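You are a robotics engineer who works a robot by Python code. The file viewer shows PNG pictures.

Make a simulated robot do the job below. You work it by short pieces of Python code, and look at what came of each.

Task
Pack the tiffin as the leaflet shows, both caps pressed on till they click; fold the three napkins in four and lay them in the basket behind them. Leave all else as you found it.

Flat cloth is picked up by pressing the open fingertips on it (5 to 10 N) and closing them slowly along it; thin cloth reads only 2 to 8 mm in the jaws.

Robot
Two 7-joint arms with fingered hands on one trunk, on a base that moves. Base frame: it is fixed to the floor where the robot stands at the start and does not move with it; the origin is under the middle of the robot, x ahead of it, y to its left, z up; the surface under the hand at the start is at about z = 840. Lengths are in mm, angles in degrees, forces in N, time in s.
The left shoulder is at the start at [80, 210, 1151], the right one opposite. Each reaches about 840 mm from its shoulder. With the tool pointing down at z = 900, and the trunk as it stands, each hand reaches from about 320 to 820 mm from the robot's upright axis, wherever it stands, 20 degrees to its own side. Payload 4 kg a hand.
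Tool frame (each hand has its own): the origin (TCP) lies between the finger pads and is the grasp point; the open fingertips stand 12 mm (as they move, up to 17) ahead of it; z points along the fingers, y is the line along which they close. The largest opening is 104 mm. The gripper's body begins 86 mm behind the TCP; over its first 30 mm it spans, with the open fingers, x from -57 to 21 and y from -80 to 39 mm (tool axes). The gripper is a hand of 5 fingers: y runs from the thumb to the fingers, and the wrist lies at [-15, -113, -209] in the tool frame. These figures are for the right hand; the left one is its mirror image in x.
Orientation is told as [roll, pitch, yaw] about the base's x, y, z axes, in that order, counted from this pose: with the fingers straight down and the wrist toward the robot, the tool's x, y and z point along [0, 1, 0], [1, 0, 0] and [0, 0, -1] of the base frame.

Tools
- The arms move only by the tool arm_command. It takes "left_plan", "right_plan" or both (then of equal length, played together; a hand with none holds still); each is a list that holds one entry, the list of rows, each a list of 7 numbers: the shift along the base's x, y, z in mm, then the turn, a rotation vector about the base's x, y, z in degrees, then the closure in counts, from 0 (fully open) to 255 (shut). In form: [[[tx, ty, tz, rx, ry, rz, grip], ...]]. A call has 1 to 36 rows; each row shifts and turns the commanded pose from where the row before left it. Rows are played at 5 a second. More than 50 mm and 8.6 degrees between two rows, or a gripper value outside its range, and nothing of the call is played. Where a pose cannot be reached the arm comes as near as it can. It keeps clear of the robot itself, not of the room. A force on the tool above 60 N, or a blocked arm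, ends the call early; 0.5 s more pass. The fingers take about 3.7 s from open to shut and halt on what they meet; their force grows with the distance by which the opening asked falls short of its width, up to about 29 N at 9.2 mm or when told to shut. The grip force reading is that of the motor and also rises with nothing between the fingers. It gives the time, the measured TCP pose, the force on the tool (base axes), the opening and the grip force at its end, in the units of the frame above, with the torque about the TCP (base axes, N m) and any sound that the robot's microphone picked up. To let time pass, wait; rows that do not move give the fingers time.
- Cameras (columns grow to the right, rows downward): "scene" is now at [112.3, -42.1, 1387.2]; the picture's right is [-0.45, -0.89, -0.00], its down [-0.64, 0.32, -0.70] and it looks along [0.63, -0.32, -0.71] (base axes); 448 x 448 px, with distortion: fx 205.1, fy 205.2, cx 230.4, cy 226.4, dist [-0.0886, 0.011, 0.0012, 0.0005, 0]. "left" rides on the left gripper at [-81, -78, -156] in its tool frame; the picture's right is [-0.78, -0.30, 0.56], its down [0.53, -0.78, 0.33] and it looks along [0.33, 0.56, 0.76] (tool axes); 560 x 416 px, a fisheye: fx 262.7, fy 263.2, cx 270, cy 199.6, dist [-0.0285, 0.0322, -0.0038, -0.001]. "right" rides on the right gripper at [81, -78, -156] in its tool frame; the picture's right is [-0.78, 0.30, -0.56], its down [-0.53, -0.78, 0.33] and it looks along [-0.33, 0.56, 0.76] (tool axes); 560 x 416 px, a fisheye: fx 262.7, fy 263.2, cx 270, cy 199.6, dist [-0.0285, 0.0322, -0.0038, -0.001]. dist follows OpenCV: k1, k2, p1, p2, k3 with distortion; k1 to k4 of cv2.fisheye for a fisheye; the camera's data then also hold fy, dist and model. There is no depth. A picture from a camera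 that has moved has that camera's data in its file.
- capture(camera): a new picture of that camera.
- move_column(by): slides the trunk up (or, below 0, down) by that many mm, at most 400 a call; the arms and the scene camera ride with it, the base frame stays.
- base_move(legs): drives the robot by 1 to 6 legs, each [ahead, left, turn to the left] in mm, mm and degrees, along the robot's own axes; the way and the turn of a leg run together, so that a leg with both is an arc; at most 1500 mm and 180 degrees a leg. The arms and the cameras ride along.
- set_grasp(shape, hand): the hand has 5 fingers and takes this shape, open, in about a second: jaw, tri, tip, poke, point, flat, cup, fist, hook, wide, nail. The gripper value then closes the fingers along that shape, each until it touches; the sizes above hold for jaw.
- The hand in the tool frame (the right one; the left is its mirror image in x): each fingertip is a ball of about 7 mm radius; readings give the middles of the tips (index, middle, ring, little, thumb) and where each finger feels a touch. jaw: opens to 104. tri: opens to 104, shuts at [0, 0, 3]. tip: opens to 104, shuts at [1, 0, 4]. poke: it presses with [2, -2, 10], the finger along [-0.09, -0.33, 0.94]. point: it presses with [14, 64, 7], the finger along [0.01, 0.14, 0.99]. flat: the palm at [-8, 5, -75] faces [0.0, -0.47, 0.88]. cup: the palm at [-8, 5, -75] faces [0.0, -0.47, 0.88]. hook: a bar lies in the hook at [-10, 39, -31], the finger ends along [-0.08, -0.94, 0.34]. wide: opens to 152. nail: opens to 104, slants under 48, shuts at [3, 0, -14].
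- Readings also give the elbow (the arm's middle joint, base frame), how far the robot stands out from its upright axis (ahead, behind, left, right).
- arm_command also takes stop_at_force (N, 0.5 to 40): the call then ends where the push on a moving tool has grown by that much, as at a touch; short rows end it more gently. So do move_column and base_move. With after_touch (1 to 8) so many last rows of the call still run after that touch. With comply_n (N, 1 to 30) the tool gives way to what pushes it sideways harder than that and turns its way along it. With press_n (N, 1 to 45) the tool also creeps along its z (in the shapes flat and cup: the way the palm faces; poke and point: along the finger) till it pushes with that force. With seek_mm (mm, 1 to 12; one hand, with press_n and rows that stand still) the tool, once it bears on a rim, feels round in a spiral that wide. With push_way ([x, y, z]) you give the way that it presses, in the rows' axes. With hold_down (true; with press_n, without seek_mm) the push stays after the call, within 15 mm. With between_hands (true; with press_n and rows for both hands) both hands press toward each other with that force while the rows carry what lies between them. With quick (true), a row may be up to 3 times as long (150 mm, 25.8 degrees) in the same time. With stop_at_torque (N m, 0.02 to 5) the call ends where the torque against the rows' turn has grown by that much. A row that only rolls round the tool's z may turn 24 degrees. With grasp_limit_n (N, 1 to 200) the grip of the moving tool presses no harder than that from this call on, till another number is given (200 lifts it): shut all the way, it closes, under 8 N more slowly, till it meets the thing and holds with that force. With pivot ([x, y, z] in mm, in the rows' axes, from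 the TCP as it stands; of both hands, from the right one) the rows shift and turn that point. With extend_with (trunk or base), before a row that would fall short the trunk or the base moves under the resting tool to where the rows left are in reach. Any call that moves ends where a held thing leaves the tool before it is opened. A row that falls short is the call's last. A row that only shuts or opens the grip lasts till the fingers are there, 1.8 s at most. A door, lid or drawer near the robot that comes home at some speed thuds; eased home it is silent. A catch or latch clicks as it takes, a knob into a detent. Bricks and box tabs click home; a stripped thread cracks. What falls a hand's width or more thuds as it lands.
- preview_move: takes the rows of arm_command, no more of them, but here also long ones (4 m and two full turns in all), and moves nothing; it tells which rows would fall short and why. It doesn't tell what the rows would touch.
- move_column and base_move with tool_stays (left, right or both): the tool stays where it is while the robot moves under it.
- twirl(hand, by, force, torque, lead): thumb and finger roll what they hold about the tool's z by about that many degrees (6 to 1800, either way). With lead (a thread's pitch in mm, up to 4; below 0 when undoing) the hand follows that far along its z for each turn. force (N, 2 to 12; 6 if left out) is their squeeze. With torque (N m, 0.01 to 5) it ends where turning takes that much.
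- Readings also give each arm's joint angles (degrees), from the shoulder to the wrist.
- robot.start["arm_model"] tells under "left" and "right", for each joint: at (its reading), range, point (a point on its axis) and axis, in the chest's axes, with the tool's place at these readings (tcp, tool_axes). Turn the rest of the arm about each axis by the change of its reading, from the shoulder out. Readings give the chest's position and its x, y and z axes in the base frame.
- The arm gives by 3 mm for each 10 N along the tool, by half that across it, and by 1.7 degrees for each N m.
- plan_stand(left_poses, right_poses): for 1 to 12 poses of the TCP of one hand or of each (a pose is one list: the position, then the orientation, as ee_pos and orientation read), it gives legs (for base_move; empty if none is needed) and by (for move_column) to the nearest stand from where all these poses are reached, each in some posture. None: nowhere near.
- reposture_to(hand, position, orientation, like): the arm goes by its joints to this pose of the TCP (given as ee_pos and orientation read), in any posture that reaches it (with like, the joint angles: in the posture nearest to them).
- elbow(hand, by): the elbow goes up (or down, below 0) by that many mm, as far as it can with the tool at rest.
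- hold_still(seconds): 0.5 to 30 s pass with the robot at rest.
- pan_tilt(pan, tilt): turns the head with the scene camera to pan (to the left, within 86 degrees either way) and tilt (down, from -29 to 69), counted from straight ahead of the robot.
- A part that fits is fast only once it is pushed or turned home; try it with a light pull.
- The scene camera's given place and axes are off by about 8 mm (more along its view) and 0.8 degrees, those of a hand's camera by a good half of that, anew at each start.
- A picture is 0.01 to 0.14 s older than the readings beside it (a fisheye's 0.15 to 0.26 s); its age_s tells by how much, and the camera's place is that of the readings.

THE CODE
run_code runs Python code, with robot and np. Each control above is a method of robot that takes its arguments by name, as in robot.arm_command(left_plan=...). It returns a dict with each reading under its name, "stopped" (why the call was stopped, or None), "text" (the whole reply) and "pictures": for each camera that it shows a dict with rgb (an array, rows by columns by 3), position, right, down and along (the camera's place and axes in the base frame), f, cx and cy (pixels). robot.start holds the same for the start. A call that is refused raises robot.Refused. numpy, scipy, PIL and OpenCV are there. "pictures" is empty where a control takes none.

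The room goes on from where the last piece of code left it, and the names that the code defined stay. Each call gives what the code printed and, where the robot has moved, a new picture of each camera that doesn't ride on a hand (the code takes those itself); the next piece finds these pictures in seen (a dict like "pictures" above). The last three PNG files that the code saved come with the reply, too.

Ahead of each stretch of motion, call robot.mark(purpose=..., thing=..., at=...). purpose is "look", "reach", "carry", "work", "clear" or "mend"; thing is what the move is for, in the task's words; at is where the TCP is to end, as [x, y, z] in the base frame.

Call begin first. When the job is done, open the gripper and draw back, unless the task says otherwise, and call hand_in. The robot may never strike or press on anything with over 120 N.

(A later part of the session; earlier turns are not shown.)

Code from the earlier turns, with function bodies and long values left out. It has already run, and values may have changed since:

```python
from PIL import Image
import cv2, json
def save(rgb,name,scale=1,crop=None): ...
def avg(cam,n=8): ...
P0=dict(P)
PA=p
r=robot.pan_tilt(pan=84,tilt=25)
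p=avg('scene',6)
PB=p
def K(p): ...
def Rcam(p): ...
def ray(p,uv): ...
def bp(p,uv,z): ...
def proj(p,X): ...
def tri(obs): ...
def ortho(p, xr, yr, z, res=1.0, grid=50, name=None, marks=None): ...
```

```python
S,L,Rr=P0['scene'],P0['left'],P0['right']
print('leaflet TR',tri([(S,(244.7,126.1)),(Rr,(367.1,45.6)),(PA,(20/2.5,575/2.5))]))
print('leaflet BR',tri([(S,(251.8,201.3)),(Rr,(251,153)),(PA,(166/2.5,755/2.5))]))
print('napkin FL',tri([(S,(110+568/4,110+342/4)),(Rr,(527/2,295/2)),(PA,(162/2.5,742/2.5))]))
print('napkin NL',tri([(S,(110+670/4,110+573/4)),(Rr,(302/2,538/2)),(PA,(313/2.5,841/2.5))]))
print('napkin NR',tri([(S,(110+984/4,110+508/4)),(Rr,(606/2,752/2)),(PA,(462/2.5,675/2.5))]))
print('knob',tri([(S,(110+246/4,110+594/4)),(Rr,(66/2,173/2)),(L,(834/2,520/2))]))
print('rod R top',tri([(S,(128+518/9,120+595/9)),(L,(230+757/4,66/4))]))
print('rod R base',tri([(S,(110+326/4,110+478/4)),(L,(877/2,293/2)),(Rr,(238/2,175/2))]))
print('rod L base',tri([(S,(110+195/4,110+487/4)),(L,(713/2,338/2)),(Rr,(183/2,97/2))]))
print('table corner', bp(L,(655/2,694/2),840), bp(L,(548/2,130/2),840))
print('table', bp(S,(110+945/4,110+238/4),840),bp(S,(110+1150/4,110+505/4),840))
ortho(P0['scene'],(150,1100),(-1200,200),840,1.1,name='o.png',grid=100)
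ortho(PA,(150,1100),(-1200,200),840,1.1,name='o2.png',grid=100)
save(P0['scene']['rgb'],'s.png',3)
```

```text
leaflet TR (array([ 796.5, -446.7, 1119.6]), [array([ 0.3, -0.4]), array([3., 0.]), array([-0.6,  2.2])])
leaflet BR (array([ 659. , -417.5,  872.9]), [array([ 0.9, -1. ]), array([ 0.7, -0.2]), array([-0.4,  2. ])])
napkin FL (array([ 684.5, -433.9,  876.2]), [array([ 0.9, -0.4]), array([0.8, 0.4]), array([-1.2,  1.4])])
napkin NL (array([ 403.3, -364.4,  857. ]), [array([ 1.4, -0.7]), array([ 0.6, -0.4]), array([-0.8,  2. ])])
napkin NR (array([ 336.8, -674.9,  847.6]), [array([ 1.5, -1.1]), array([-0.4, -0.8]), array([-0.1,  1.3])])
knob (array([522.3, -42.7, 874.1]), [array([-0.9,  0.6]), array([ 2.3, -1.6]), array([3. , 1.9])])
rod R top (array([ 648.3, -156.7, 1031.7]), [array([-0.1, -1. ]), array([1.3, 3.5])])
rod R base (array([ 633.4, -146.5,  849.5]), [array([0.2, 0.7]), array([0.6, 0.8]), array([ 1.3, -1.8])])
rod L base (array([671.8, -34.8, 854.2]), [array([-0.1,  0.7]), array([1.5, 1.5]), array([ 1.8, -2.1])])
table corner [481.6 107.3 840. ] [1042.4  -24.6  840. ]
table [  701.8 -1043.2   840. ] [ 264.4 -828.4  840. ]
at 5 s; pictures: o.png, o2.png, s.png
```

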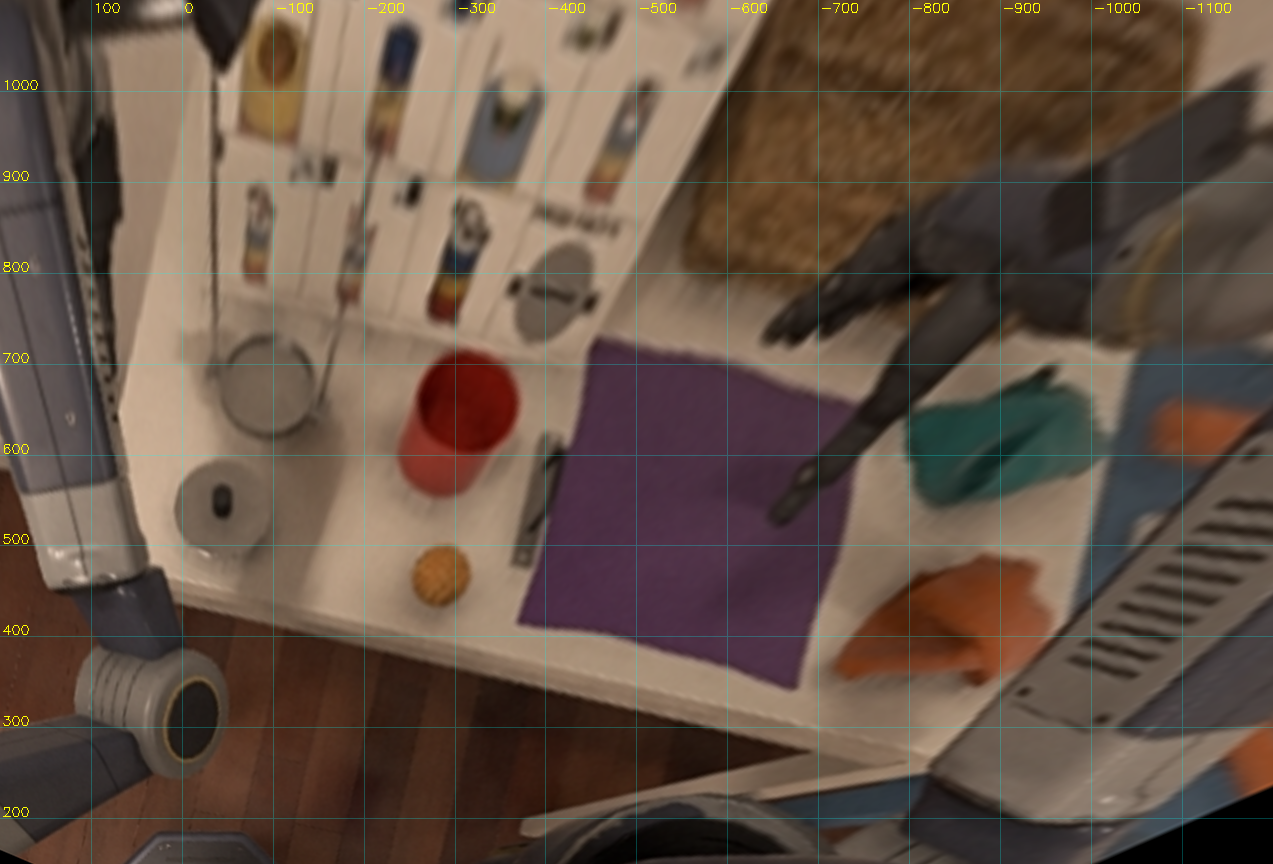

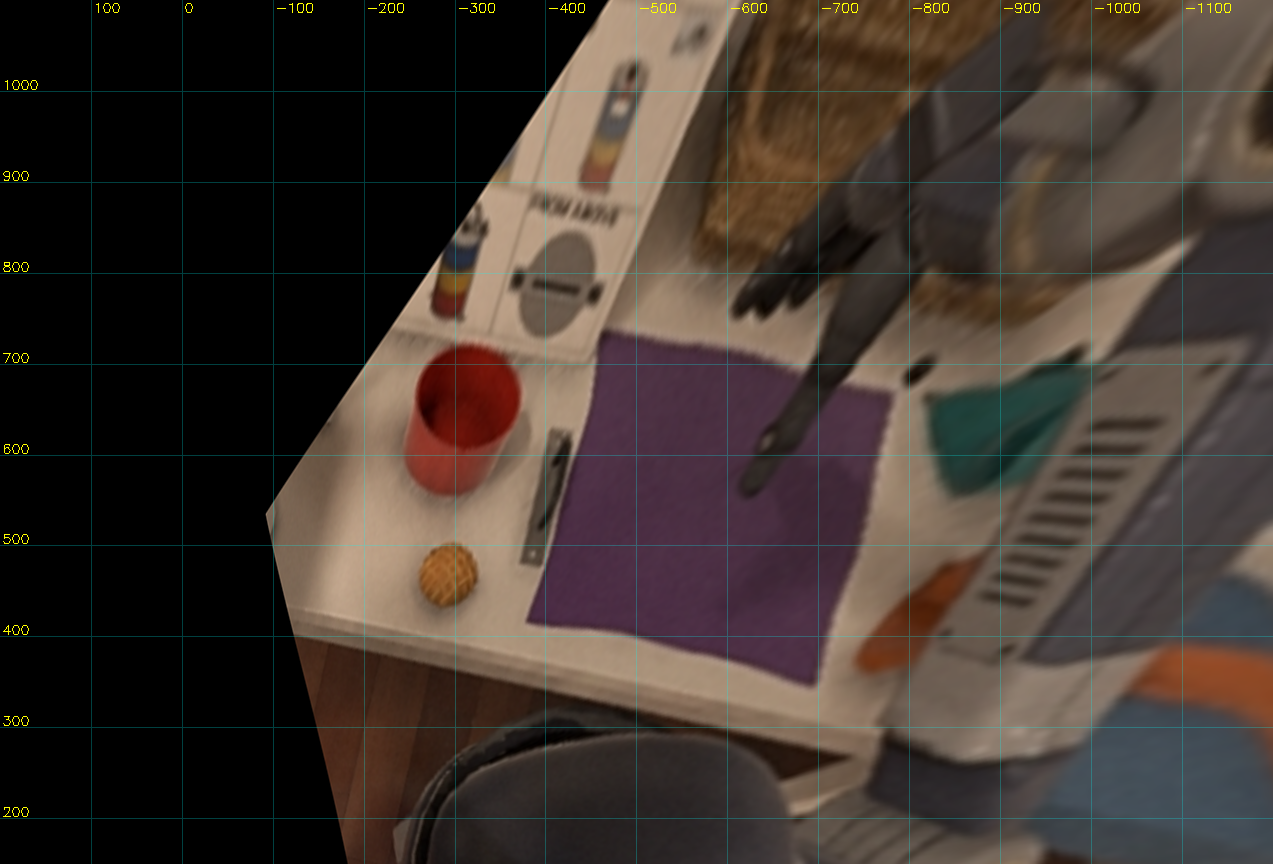

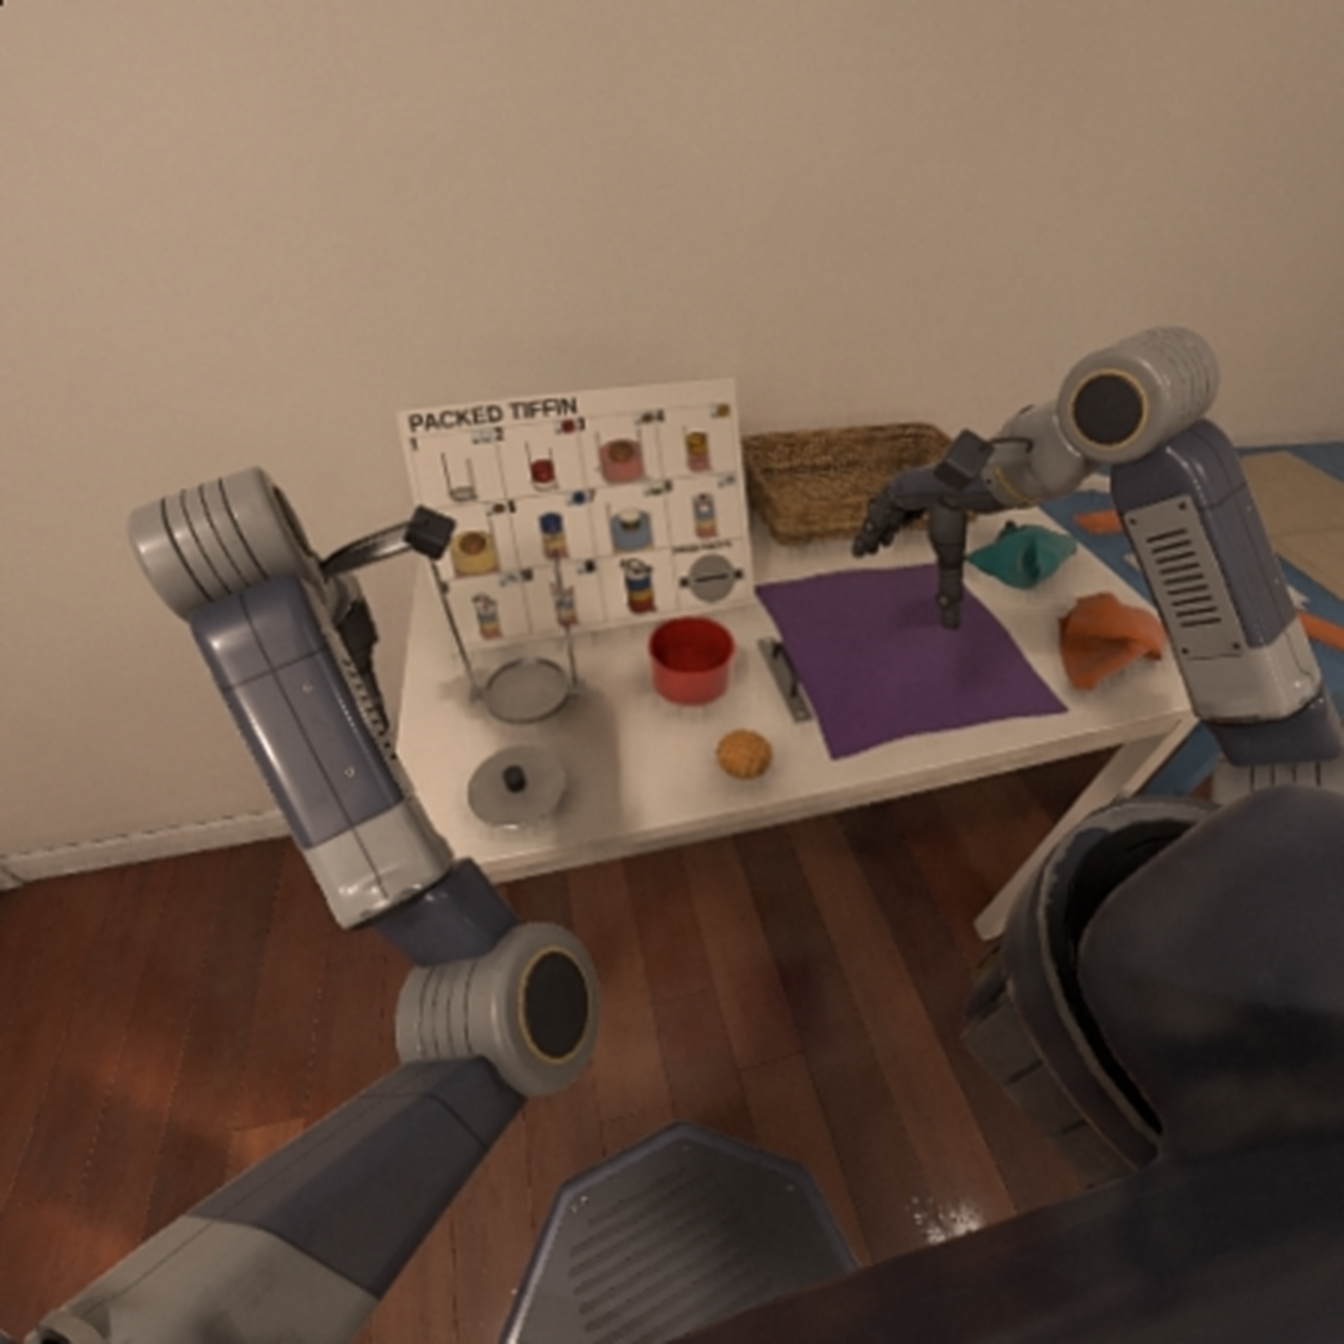

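```python
import pickle
from scipy.spatial.transform import Rotation as Ro, Slerp
from scipy.optimize import least_squares
R0=np.array([[0,1,0],[1,0,0],[0,0,-1.]]).T
def RM(o): return Ro.from_euler('xyz',o,degrees=True).as_matrix()@R0
def RPY(R): return Ro.from_matrix(R@R0.T).as_euler('xyz',degrees=True)
print(r['text'])
def circ(c,rad,z,n=72):
    a=np.linspace(0,2*np.pi,n,endpoint=False)
    return np.c_[c[0]+rad*np.cos(a),c[1]+rad*np.sin(a),np.full(n,z)]
def view(p,crop,scale,name=None,curves=(),pts=(),gamma=1.0,ticks=True):
    x0,y0,x1,y1=crop
    im=p['rgb']
    if gamma!=1: im=(255*(im/255.)**gamma).astype(np.uint8)
    M=np.array([[1/scale,0,x0],[0,1/scale,y0]])
    im=cv2.warpAffine(im,M,(int((x1-x0)*scale),int((y1-y0)*scale)),flags=cv2.INTER_CUBIC|cv2.WARP_INVERSE_MAP)
    for cu in curves:
        uv=(proj(p,cu)-[x0,y0])*scale
        for q in uv: cv2.circle(im,(int(round(q[0])),int(round(q[1]))),1,(0,255,0),-1)
    for X in pts:
        q=(proj(p,X)-[x0,y0])*scale
        cv2.drawMarker(im,(int(round(q[0])),int(round(q[1]))),(0,255,255),cv2.MARKER_CROSS,12,1)
    if name: Image.fromarray(im).save(name)
    return im
view(P0['right'],(60,70,250,260),6,'a.png',gamma=0.7)
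view(P0['left'],(260,0,560,320),3.5,'b.png',gamma=0.8)
```

```text
time_s: 4.5
left_ee_pos: [563.3, 47.1, 1011.5]
left_orientation: [0.1, 0.1, 0.0]
left_contact_force: [-0.3, 0.0, 0.3]
left_torque: [-0.01, 0.05, 0.03]
left_finger_gap: 103.7
left_gripper_force: 0.1
left_shape: jaw
left_fingertips: [[-6.4, 58.1, 3.5], [11.3, 58.6, 3.8], [27.9, 60.1, 0.6], [41.9, 57.1, -19.2], [0.0, -59.3, 1.8]]
left_joint angles: [-46.1, 62.7, 35.5, 88.5, -41.4, -98.6, -6.9]
left_elbow: [251.0, 14.9, 999.0]
right_ee_pos: [424.5, -413.5, 1061.5]
right_orientation: [0.2, 0.1, 0.0]
right_contact_force: [0.8, 1.0, 1.7]
right_torque: [-0.09, 0.24, -0.04]
right_finger_gap: 103.7
right_gripper_force: 0.1
right_shape: jaw
right_fingertips: [[5.9, 58.1, 3.4], [-11.1, 59.0, 3.4], [-28.0, 58.8, 0.1], [-43.5, 57.1, -19.5], [0.2, -59.6, 1.6]]
right_joint angles: [82.8, 76.1, -48.5, 104.1, 75.8, -96.7, 10.0]
right_elbow: [101.0, -498.0, 1066.0]
trunk travel left (down, up): [-526.0, 314.0]
robot x, y, heading: [-0.7, -0.1, -0.2]
stands out: [640.0, 270.0, 300.0, 560.0]
chest position: [2.6, -1.9, 1151.2]
chest axes: [[1.0, 0.0, -0.0022], [0.0, 1.0, 0.0017], [0.0022, -0.0017, 1.0]]
head pan, tilt: [83.9, 24.9]
at 5 s; pictures: a.png, b.png
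```

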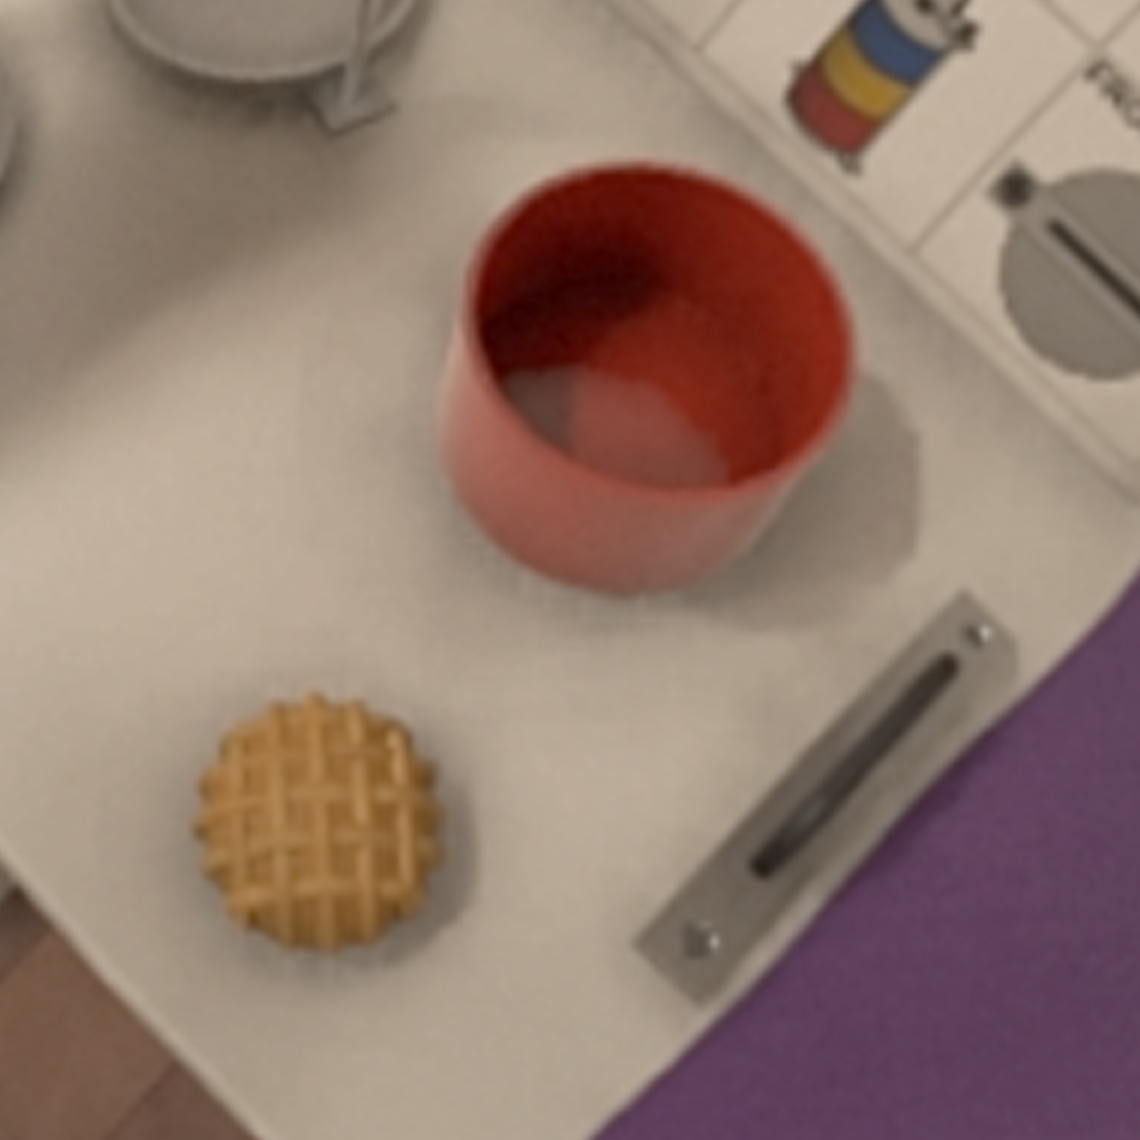

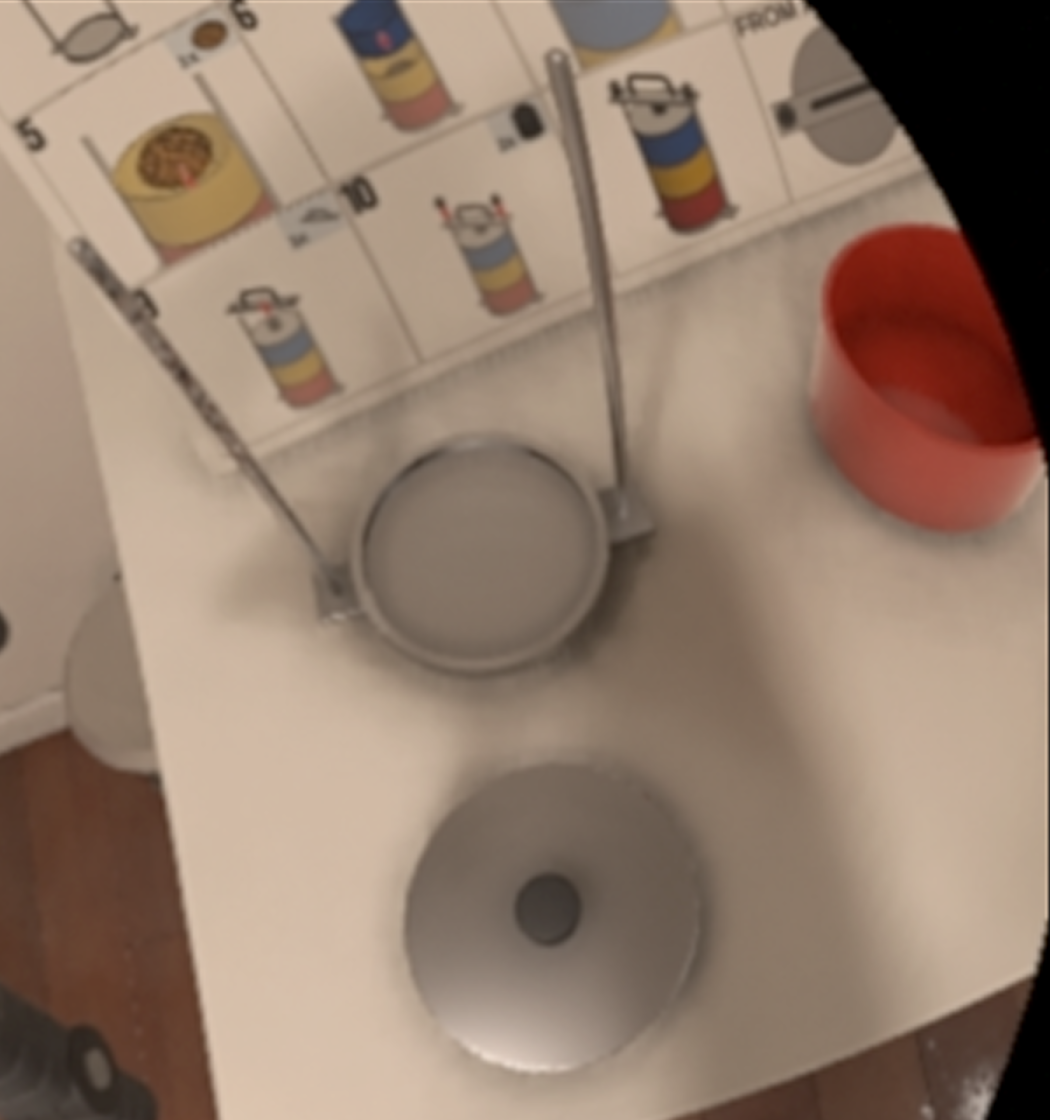

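```python
def px(crop,scale,pts): return np.array(pts,float)/scale+np.array(crop[:2])
def fitc(p,uv,z):
    X=bp(p,uv,z)[:,:2]
    A=np.c_[2*X,np.ones(len(X))]; s=np.linalg.lstsq(A,(X**2).sum(1),rcond=None)[0]
    rad=np.sqrt(s[2]+s[0]**2+s[1]**2)
    return s[:2],rad,np.std(np.linalg.norm(X-s[:2],axis=1))
uvr=px((60,70),6,[(640,161),(855,350),(670,497),(466,300),(520,200),(780,212),(800,452),(515,425),(580,475)])
uvl=px((260,0),3.5,[(822,295),(850,245),(910,224),(955,229),(850,370),(920,430),(1000,447)])
uvs=px((110,110),4,[(425,425),(482,381),(540,420),(484,460),(440,395),(525,447)])
for z in (885,890,895,900,905):
    print(z,fitc(Rr,uvr,z),fitc(L,uvl,z),fitc(S,uvs,z))
uvb=px((60,70),6,[(443,440),(470,512),(540,570),(620,594),(700,578),(740,550)])
print('bottom',[fitc(Rr,uvb,z) for z in (840,845)])
ring=px((260,0),3.5,[(352,555),(480,432),(610,540),(480,673),(385,470),(575,468),(570,635),(385,632)])
print('ring',[fitc(L,ring,z) for z in (845,850,855)])
lid=px((260,0),3.5,[(404,920),(555,760),(702,905),(545,1073),(450,805),(660,800),(655,1025),(445,1030)])
print('lid',[fitc(L,lid,z) for z in (840,845,850)])
pie=px((60,70),6,[(195,825),(318,695),(443,825),(320,953),(225,740),(410,735),(405,915),(235,915)])
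print('pie',[fitc(Rr,pie,z) for z in (850,860)], tri([(Rr,px((60,70),6,(319,824))),(S,px((110,110),4,(552,565))),(PA,(228/2.5,903/2.5))]))
print(bp(L,px((260,0),3.5,[(622,510),(340,590)]),846))
print(bp(Rr,px((60,70),6,[(632,943),(700,1008),(1018,655),(965,590),(700,940),(978,633)]),844))
```

```text
885 (array([ 601.3, -274.3]), np.float64(53.69507653305307), np.float64(0.697013148570502)) (array([ 598.5, -294.4]), np.float64(52.81301660825367), np.float64(0.4523473276036105)) (array([ 609.5, -292.8]), np.float64(52.90325208977364), np.float64(0.6113569616395272))
890 (array([ 597.4, -275.1]), np.float64(52.887145799780185), np.float64(0.6865254394436966)) (array([ 596.6, -289.8]), np.float64(51.87794195159839), np.float64(0.4443383451743182)) (array([ 604.5, -290.3]), np.float64(52.37653711476465), np.float64(0.6052701738892625))
895 (array([ 593.6, -276. ]), np.float64(52.079215066512546), np.float64(0.6760377303168881)) (array([ 594.6, -285.2]), np.float64(50.94286729494182), np.float64(0.43632936274505524)) (array([ 599.6, -287.8]), np.float64(51.84982213975752), np.float64(0.5991833861389357))
900 (array([ 589.8, -276.9]), np.float64(51.271284333242455), np.float64(0.6655500211901024)) (array([ 592.6, -280.6]), np.float64(50.00779263828943), np.float64(0.4283203803157308)) (array([ 594.6, -285.3]), np.float64(51.32310716474861), np.float64(0.593096598388647))
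905 (array([ 585.9, -277.8]), np.float64(50.46335359997009), np.float64(0.6550623120632579)) (array([ 590.7, -276. ]), np.float64(49.07271798163774), np.float64(0.4203113978864342)) (array([ 589.7, -282.8]), np.float64(50.79639218974461), np.float64(0.5870098106383237))
bottom [(array([ 593.1, -276.6]), np.float64(50.31632073368187), np.float64(0.256932149230882)), (array([ 589.8, -277.4]), np.float64(49.64952613080057), np.float64(0.2535272704973457))]
ring [(array([662.9, -92.4]), np.float64(53.35323365698954), np.float64(0.9210677667467463)), (array([660.2, -91.5]), np.float64(52.52579516975433), np.float64(0.9067832170141206)), (array([657.4, -90.6]), np.float64(51.6983566825199), np.float64(0.8924986672815498))]
lid [(array([529.1, -41.6]), np.float64(54.32085037874548), np.float64(0.3578813488682007)), (array([528.5, -41.5]), np.float64(53.49127111211749), np.float64(0.3524158426238722)), (array([527.8, -41.4]), np.float64(52.66169184549245), np.float64(0.3469503363796034))]
pie [(array([ 450.7, -274.6]), np.float64(31.02423393073112), np.float64(0.33204418992490753)), (array([ 447.8, -276.2]), np.float64(30.179577412058713), np.float64(0.3230040540707601))] (array([ 446.4, -277.6,  866.7]), [array([ 0.5, -0.8]), array([ 1.4, -0.3]), array([-1. ,  1.8])])
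[[ 638.2 -147.7  846. ]
 [ 680.1  -35.4  846. ]]
[[ 469.5 -355.5  844. ]
 [ 464.4 -378.   844. ]
 [ 604.7 -410.4  844. ]
 [ 613.2 -387.2  844. ]
 [ 479.7 -370.1  844. ]
 [ 603.2 -396.8  844. ]]
at 5 s; pictures: none, as the robot has not moved
```

```python
ST={'last':r}
GR={'left':0,'right':0}
def upd(r):
    if 'left_ee_pos' in r: ST['last']=r
    return r
def pose(h):
    r=ST['last']; return np.array(r[h+'_ee_pos'],float),RM(r[h+'_orientation'])
def rep(r,hands=('left','right'),full=False):
    if r.get('stopped'): print('STOPPED:',r['stopped'])
    known=('time_s','left_','right_','trunk travel','robot x','stands out','chest ','head pan')
    for ln in r['text'].split('\n'):
        if not ln.startswith(known): print('  >',ln)
    for h in hands:
        print(h,'pos',r[h+'_ee_pos'],'ori',r[h+'_orientation'],'F',r[h+'_contact_force'],'T',r[h+'_torque'],'gap',r[h+'_finger_gap'],'gf',r[h+'_gripper_force'])
        for k in r:
            if k.startswith(h+'_') and k[len(h)+1:] not in ('ee_pos','orientation','contact_force','torque','finger_gap','gripper_force','shape','fingertips','joint angles','elbow'): print('   ',k,r[k])
        if full: print('   tips',r[h+'_fingertips'],'\n    q',r[h+'_joint angles'],'elbow',r[h+'_elbow'])
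    print('t',r['time_s'],'base',r['robot x, y, heading'],'chest',r['chest position'])
def rotv(R): return Ro.from_matrix(R).as_rotvec(degrees=True)
def Rv(v): return Ro.from_rotvec(v,degrees=True).as_matrix()
def dense(p0,Rs,g0,wps,blend=40):
    # wps: list of (pos,R,grip) ; returns dense samples with rounded corners
    Ps=[np.array(p0,float)];RR=[Rs];G=[g0]
    for w in wps:
        Ps.append(Ps[-1] if w[0] is None else np.array(w[0],float))
        R=w[1] if len(w)>1 and w[1] is not None else RR[-1]
        RR.append(RM(R) if np.ndim(R)==1 else R)
        G.append(w[2] if len(w)>2 and w[2] is not None else G[-1])
    Ps=np.array(Ps);n=len(Ps)-1
    s=np.linspace(0,n,n*200+1)
    P=np.c_[[np.interp(s,np.arange(n+1),Ps[:,k]) for k in range(3)]].T
    for i in range(1,n):
        la=np.linalg.norm(Ps[i]-Ps[i-1]);lb=np.linalg.norm(Ps[i+1]-Ps[i])
        b=min(blend,0.45*la,0.45*lb)
        if b<0.5: continue
        sa,sb=i-b/la,i+b/lb
        A=Ps[i]+(Ps[i-1]-Ps[i])*b/la;B=Ps[i]+(Ps[i+1]-Ps[i])*b/lb
        m=(s>=sa)&(s<=sb)
        t=np.where(s[m]<i,0.5*(s[m]-sa)/(i-sa),0.5+0.5*(s[m]-i)/(sb-i))[:,None]
        P[m]=(1-t)**2*A+2*t*(1-t)*Ps[i]+t*t*B
    Q=Slerp(np.arange(n+1),Ro.from_matrix(np.array(RR)))(s)
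    return P,Q,np.interp(s,np.arange(n+1),G)
def cost(P,Q,G,v,w):
    dl=np.linalg.norm(np.diff(P,axis=0),axis=1)/(v/5)
    da=np.degrees((Q[1:]*Q[:-1].inv()).magnitude())/(w/5)
    return np.r_[0,np.cumsum(np.maximum(np.maximum(dl,da),np.abs(np.diff(G))/14)+1e-9)]
def ease(n,e=2.0):
    t=(np.arange(n)+0.5); w=np.minimum(1,np.minimum(t,n-t)/e)
    return np.r_[0,np.cumsum(w)]/w.sum(),w.sum()
def rows_from(P,Q,G,c,n):
    u,_=ease(n); idx=np.interp(u*c[-1],c,np.arange(len(c)))
    i0=np.clip(np.floor(idx).astype(int),0,len(c)-2);f=(idx-i0)[:,None]
    Pp=P[i0]*(1-f)+P[i0+1]*f; ii=np.round(idx).astype(int); Qq=Q[ii];Gg=G[ii]
    return [[*map(float,Pp[k+1]-Pp[k]),*map(float,(Qq[k+1]*Qq[k].inv()).as_rotvec(degrees=True)),float(round(Gg[k+1]))] for k in range(n)]
def plan(left=None,right=None,v=200,w=38,blend=40,nmin=2,start=None):
    D={}
    for h,wps in (('left',left),('right',right)):
        if wps is None: continue
        p,R=pose(h) if not start or h not in start else start[h]
        P,Q,G=dense(p,R,GR[h],wps,blend); D[h]=(P,Q,G,cost(P,Q,G,v,w))
    T=max(d[3][-1] for d in D.values()); n=nmin
    while ease(n)[1]<T: n+=1
    return {h:rows_from(*d,n) for h,d in D.items()}
def play(pl,show=True,full=False,**kw):
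    n=len(next(iter(pl.values())))
    nch=int(np.ceil(n/36)); sz=int(np.ceil(n/nch))
    for k in range(0,n,sz):
        r=upd(robot.arm_command(**{h+'_plan':[rows[k:k+sz]] for h,rows in pl.items()},**kw))
        for h,rows in pl.items(): GR[h]=rows[k:k+sz][-1][6]
        if r['stopped']: break
    if show: rep(r,list(pl),full)
    return r
def go(left=None,right=None,v=200,w=38,blend=40,nmin=2,show=True,full=False,**kw):
    return play(plan(left,right,v,w,blend,nmin),show,full,**kw)
def prev(left=None,right=None,start=None):
    pl={}
    for h,wps in (('left',left),('right',right)):
        if wps is None: continue
        p,R=pose(h); rows=[]
        for w in wps:
            p2=p if w[0] is None else np.array(w[0],float); R2=R if len(w)<2 or w[1] is None else (RM(w[1]) if np.ndim(w[1])==1 else w[1])
            rows.append([*map(float,p2-p),*map(float,rotv(R2@R.T)),GR[h]]); p,R=p2,R2
        pl[h]=rows
    n=max(len(x) for x in pl.values())
    for h in pl: pl[h]+= [[0,0,0,0,0,0,GR[h]]]*(n-len(pl[h]))
    r=robot.preview_move(**{h+'_plan':[rows] for h,rows in pl.items()})
    print(r['text']); return r
def grip(h,g,n=2,show=True,full=False,**kw):
    return play({h:[[0,0,0,0,0,0,g]]*n},show,full,**kw)
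def TO(yaw,lean=0,pitch=0):
    # yaw about z; pitch>0 swings the fingers forward (about tool x); lean about tool y
    return RM([0,0,yaw])@Rv([-pitch,0,0])@Rv([0,lean,0])
print(TO(0,0,10)[:,2]*100, TO(0,-6)[:,2]*100)
LOG=[]
def snap(cam,n=6,tag=''):
    p=avg(cam,n); r=ST['last']
    p['tag']=tag;p['cam']=cam;p['base']=r['robot x, y, heading']
    if cam!='scene':
        p['tcp'],p['R']=pose(cam);p['tips']=np.array(r[cam+'_fingertips'])
    LOG.append(p); return p
for c in ('left','right'):
    P0[c]['tcp'],P0[c]['R']=pose(c);P0[c]['cam']=c;P0[c]['tag']='start';P0[c]['base']=r['robot x, y, heading'];P0[c]['tips']=np.array(r[c+'_fingertips']);LOG.append(P0[c])
Rt=TO(-20.5,-6)
prev(left=[((560,220,1020),TO(-55))],right=[((590,-270,960),Rt),((590,-270,882),),((590,-270,940),),((550,-150,940),),((545,-45,940),),((660,-85,920),),((660,-85,885),)]);
```

```text
[ 17.4   0.  -98.5] [  0.  -10.5 -99.5]
every row is in reach
left fingertips at the last pose, as now bent (base frame): [[587.0, 170.0, 1018.0], [602.0, 179.0, 1017.0], [616.0, 188.0, 1021.0], [627.0, 199.0, 1040.0], [525.0, 269.0, 1019.0]]
right fingertips at the last pose, as now bent (base frame): [[715.0, -99.0, 882.0], [710.0, -115.0, 883.0], [704.0, -131.0, 889.0], [698.0, -142.0, 909.0], [603.0, -63.0, 884.0]]
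at 5 s; pictures: scene
```

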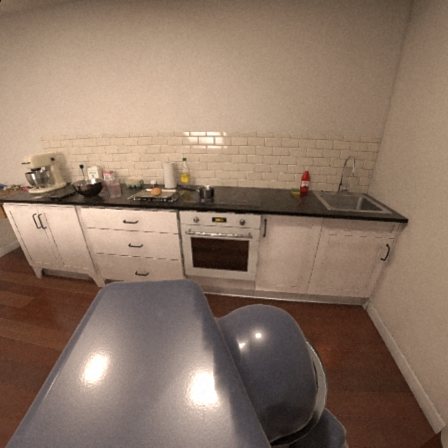

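```python
robot.mark(purpose="reach",thing="red tin",at=[590,-271,955])
upd(robot.pan_tilt(pan=-20,tilt=42))
upd(robot.set_grasp(shape='wide',hand='right'))
print(ST['last']['right_fingertips'],ST['last']['right_finger_gap'])
r=go(left=[((560,220,1020),TO(-55))],right=[((575,-285,1000),Rt,30),((590,-271,955),Rt,30)],full=True)
s=snap('scene');pr=snap('right',tag='over red');pl_=snap('left',tag='aside')
view(pr,(0,0,560,416),2.2,'a.png',curves=[circ((590,-277),50.5,903)],gamma=0.8)
view(pl_,(0,0,560,416),2.2,'b.png',gamma=0.8)
```

```text
[[5.7, 83.2, -12.8], [-10.3, 82.1, -12.3], [-28.2, 79.4, -13.5], [-44.5, 74.6, -33.4], [-2.1, -82.8, -14.1]] 150.4
  > left joints allow a turn about the tool's z of: [70.0, -190.0]
  > right joints allow a turn about the tool's z of: [110.0, -130.0]
left pos [559.0, 220.7, 1021.1] ori [0.0, -0.2, -54.9] F [-0.2, 1.7, -1.7] T [-0.29, -0.12, 0.04] gap 103.7 gf 0.1
   tips [[-6.4, 58.1, 3.5], [11.3, 58.6, 3.8], [27.9, 60.1, 0.6], [41.9, 57.1, -19.2], [0.0, -59.3, 1.8]] 
    q [-21.7, 88.0, 70.9, 77.2, -44.0, -115.7, -93.7] elbow [351.0, 82.0, 1136.0]
right pos [589.3, -269.8, 956.6] ori [-5.9, -0.2, -20.6] F [1.2, 1.7, 1.2] T [-0.24, 0.23, -0.13] gap 134.5 gf 0.1
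   tips [[6.0, 72.0, -7.3], [-11.0, 73.7, -4.4], [-27.2, 74.9, -8.5], [-42.9, 70.6, -29.7], [1.3, -75.2, -7.2]] 
    q [43.7, 76.8, -72.9, 88.6, 40.9, -90.7, 54.1] elbow [277.0, -425.0, 1079.0]
t 10.9 base [-0.7, -0.1, -0.2] chest [3.7, -0.8, 1152.8]
at 11 s; pictures: scene, a.png, b.png
```

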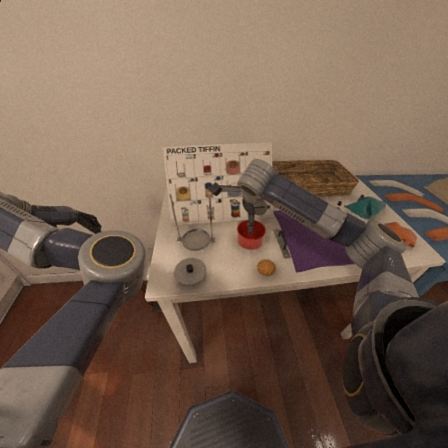

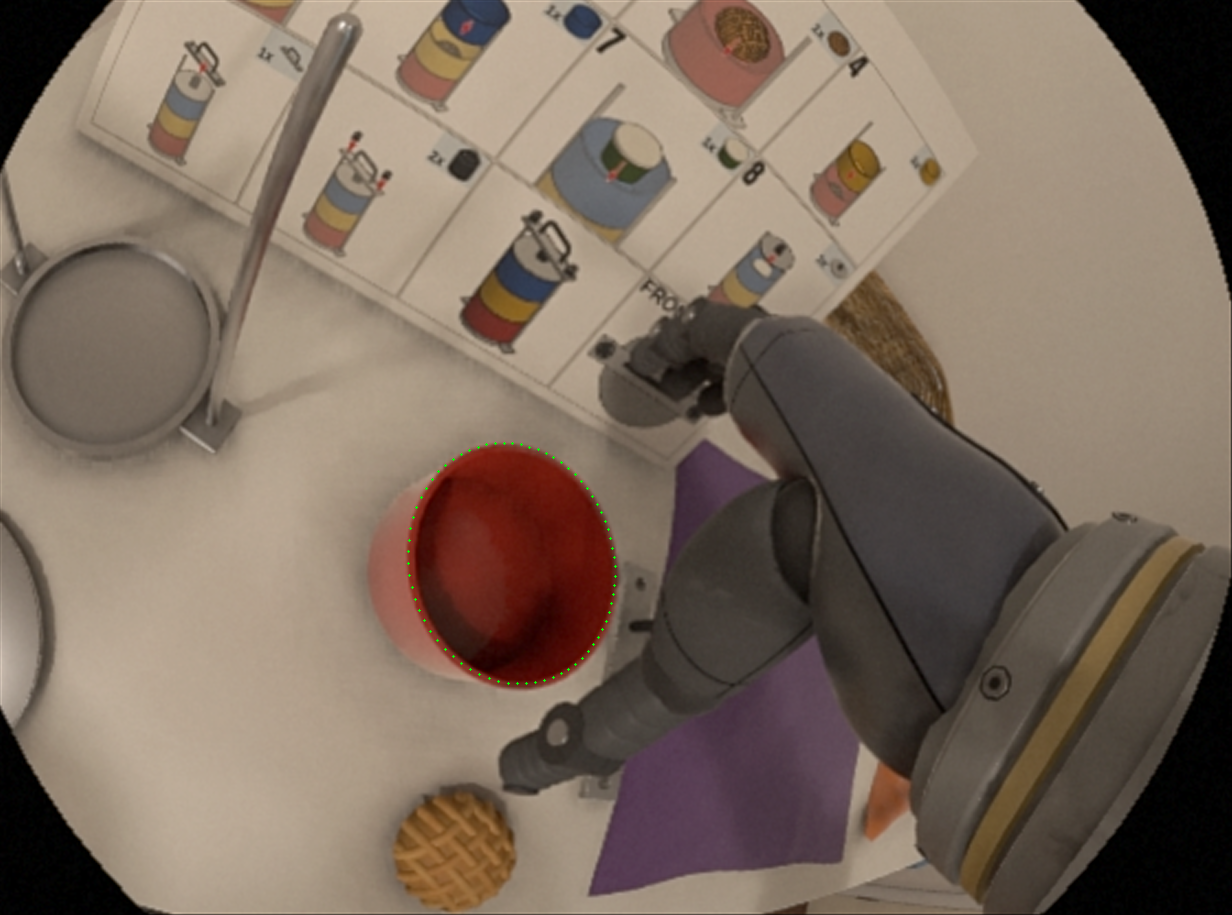

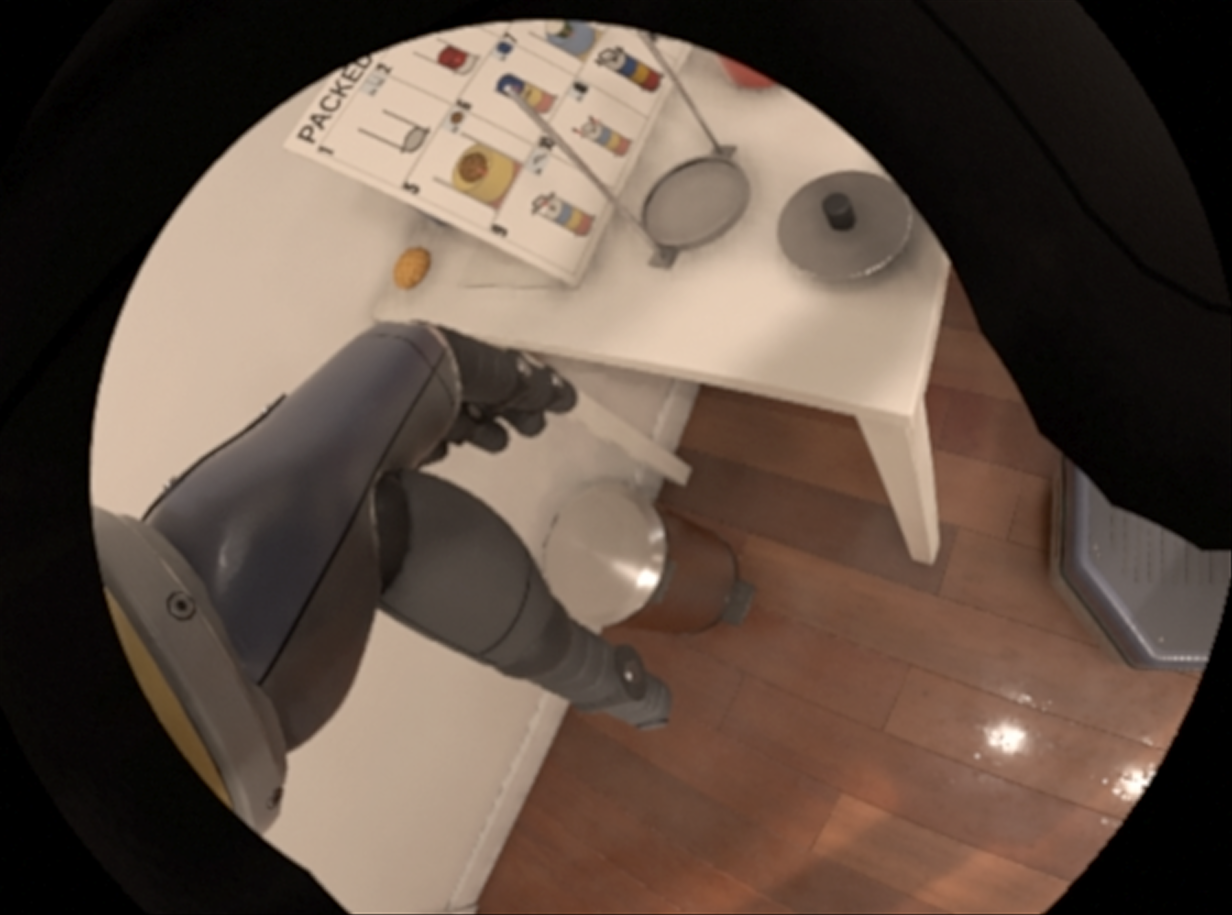

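```python
print(bp(pl_,(412/2.2,267/2.2),855))
print('corners',bp(pl_,[(370/2.2,318/2.2),(910/2.2,415/2.2),(575/2.2,286/2.2),(465/2.2,286/2.2)],841))
view(pl_,(120,20,360,170),5,'b.png',gamma=0.9)
view(pr,(130,0,460,130),4,'c.png',gamma=0.8)
view(pr,(0,80,300,330),4,'a.png',gamma=0.8)
```

```text
[1049.7 -106.1  855. ]
corners [[1139.9  -53.3  841. ]
 [ 480.3  102.9  841. ]
 [ 770.8  -28.   841. ]
 [ 938.6  -61.1  841. ]]
at 11 s; pictures: b.png, c.png, a.png
```

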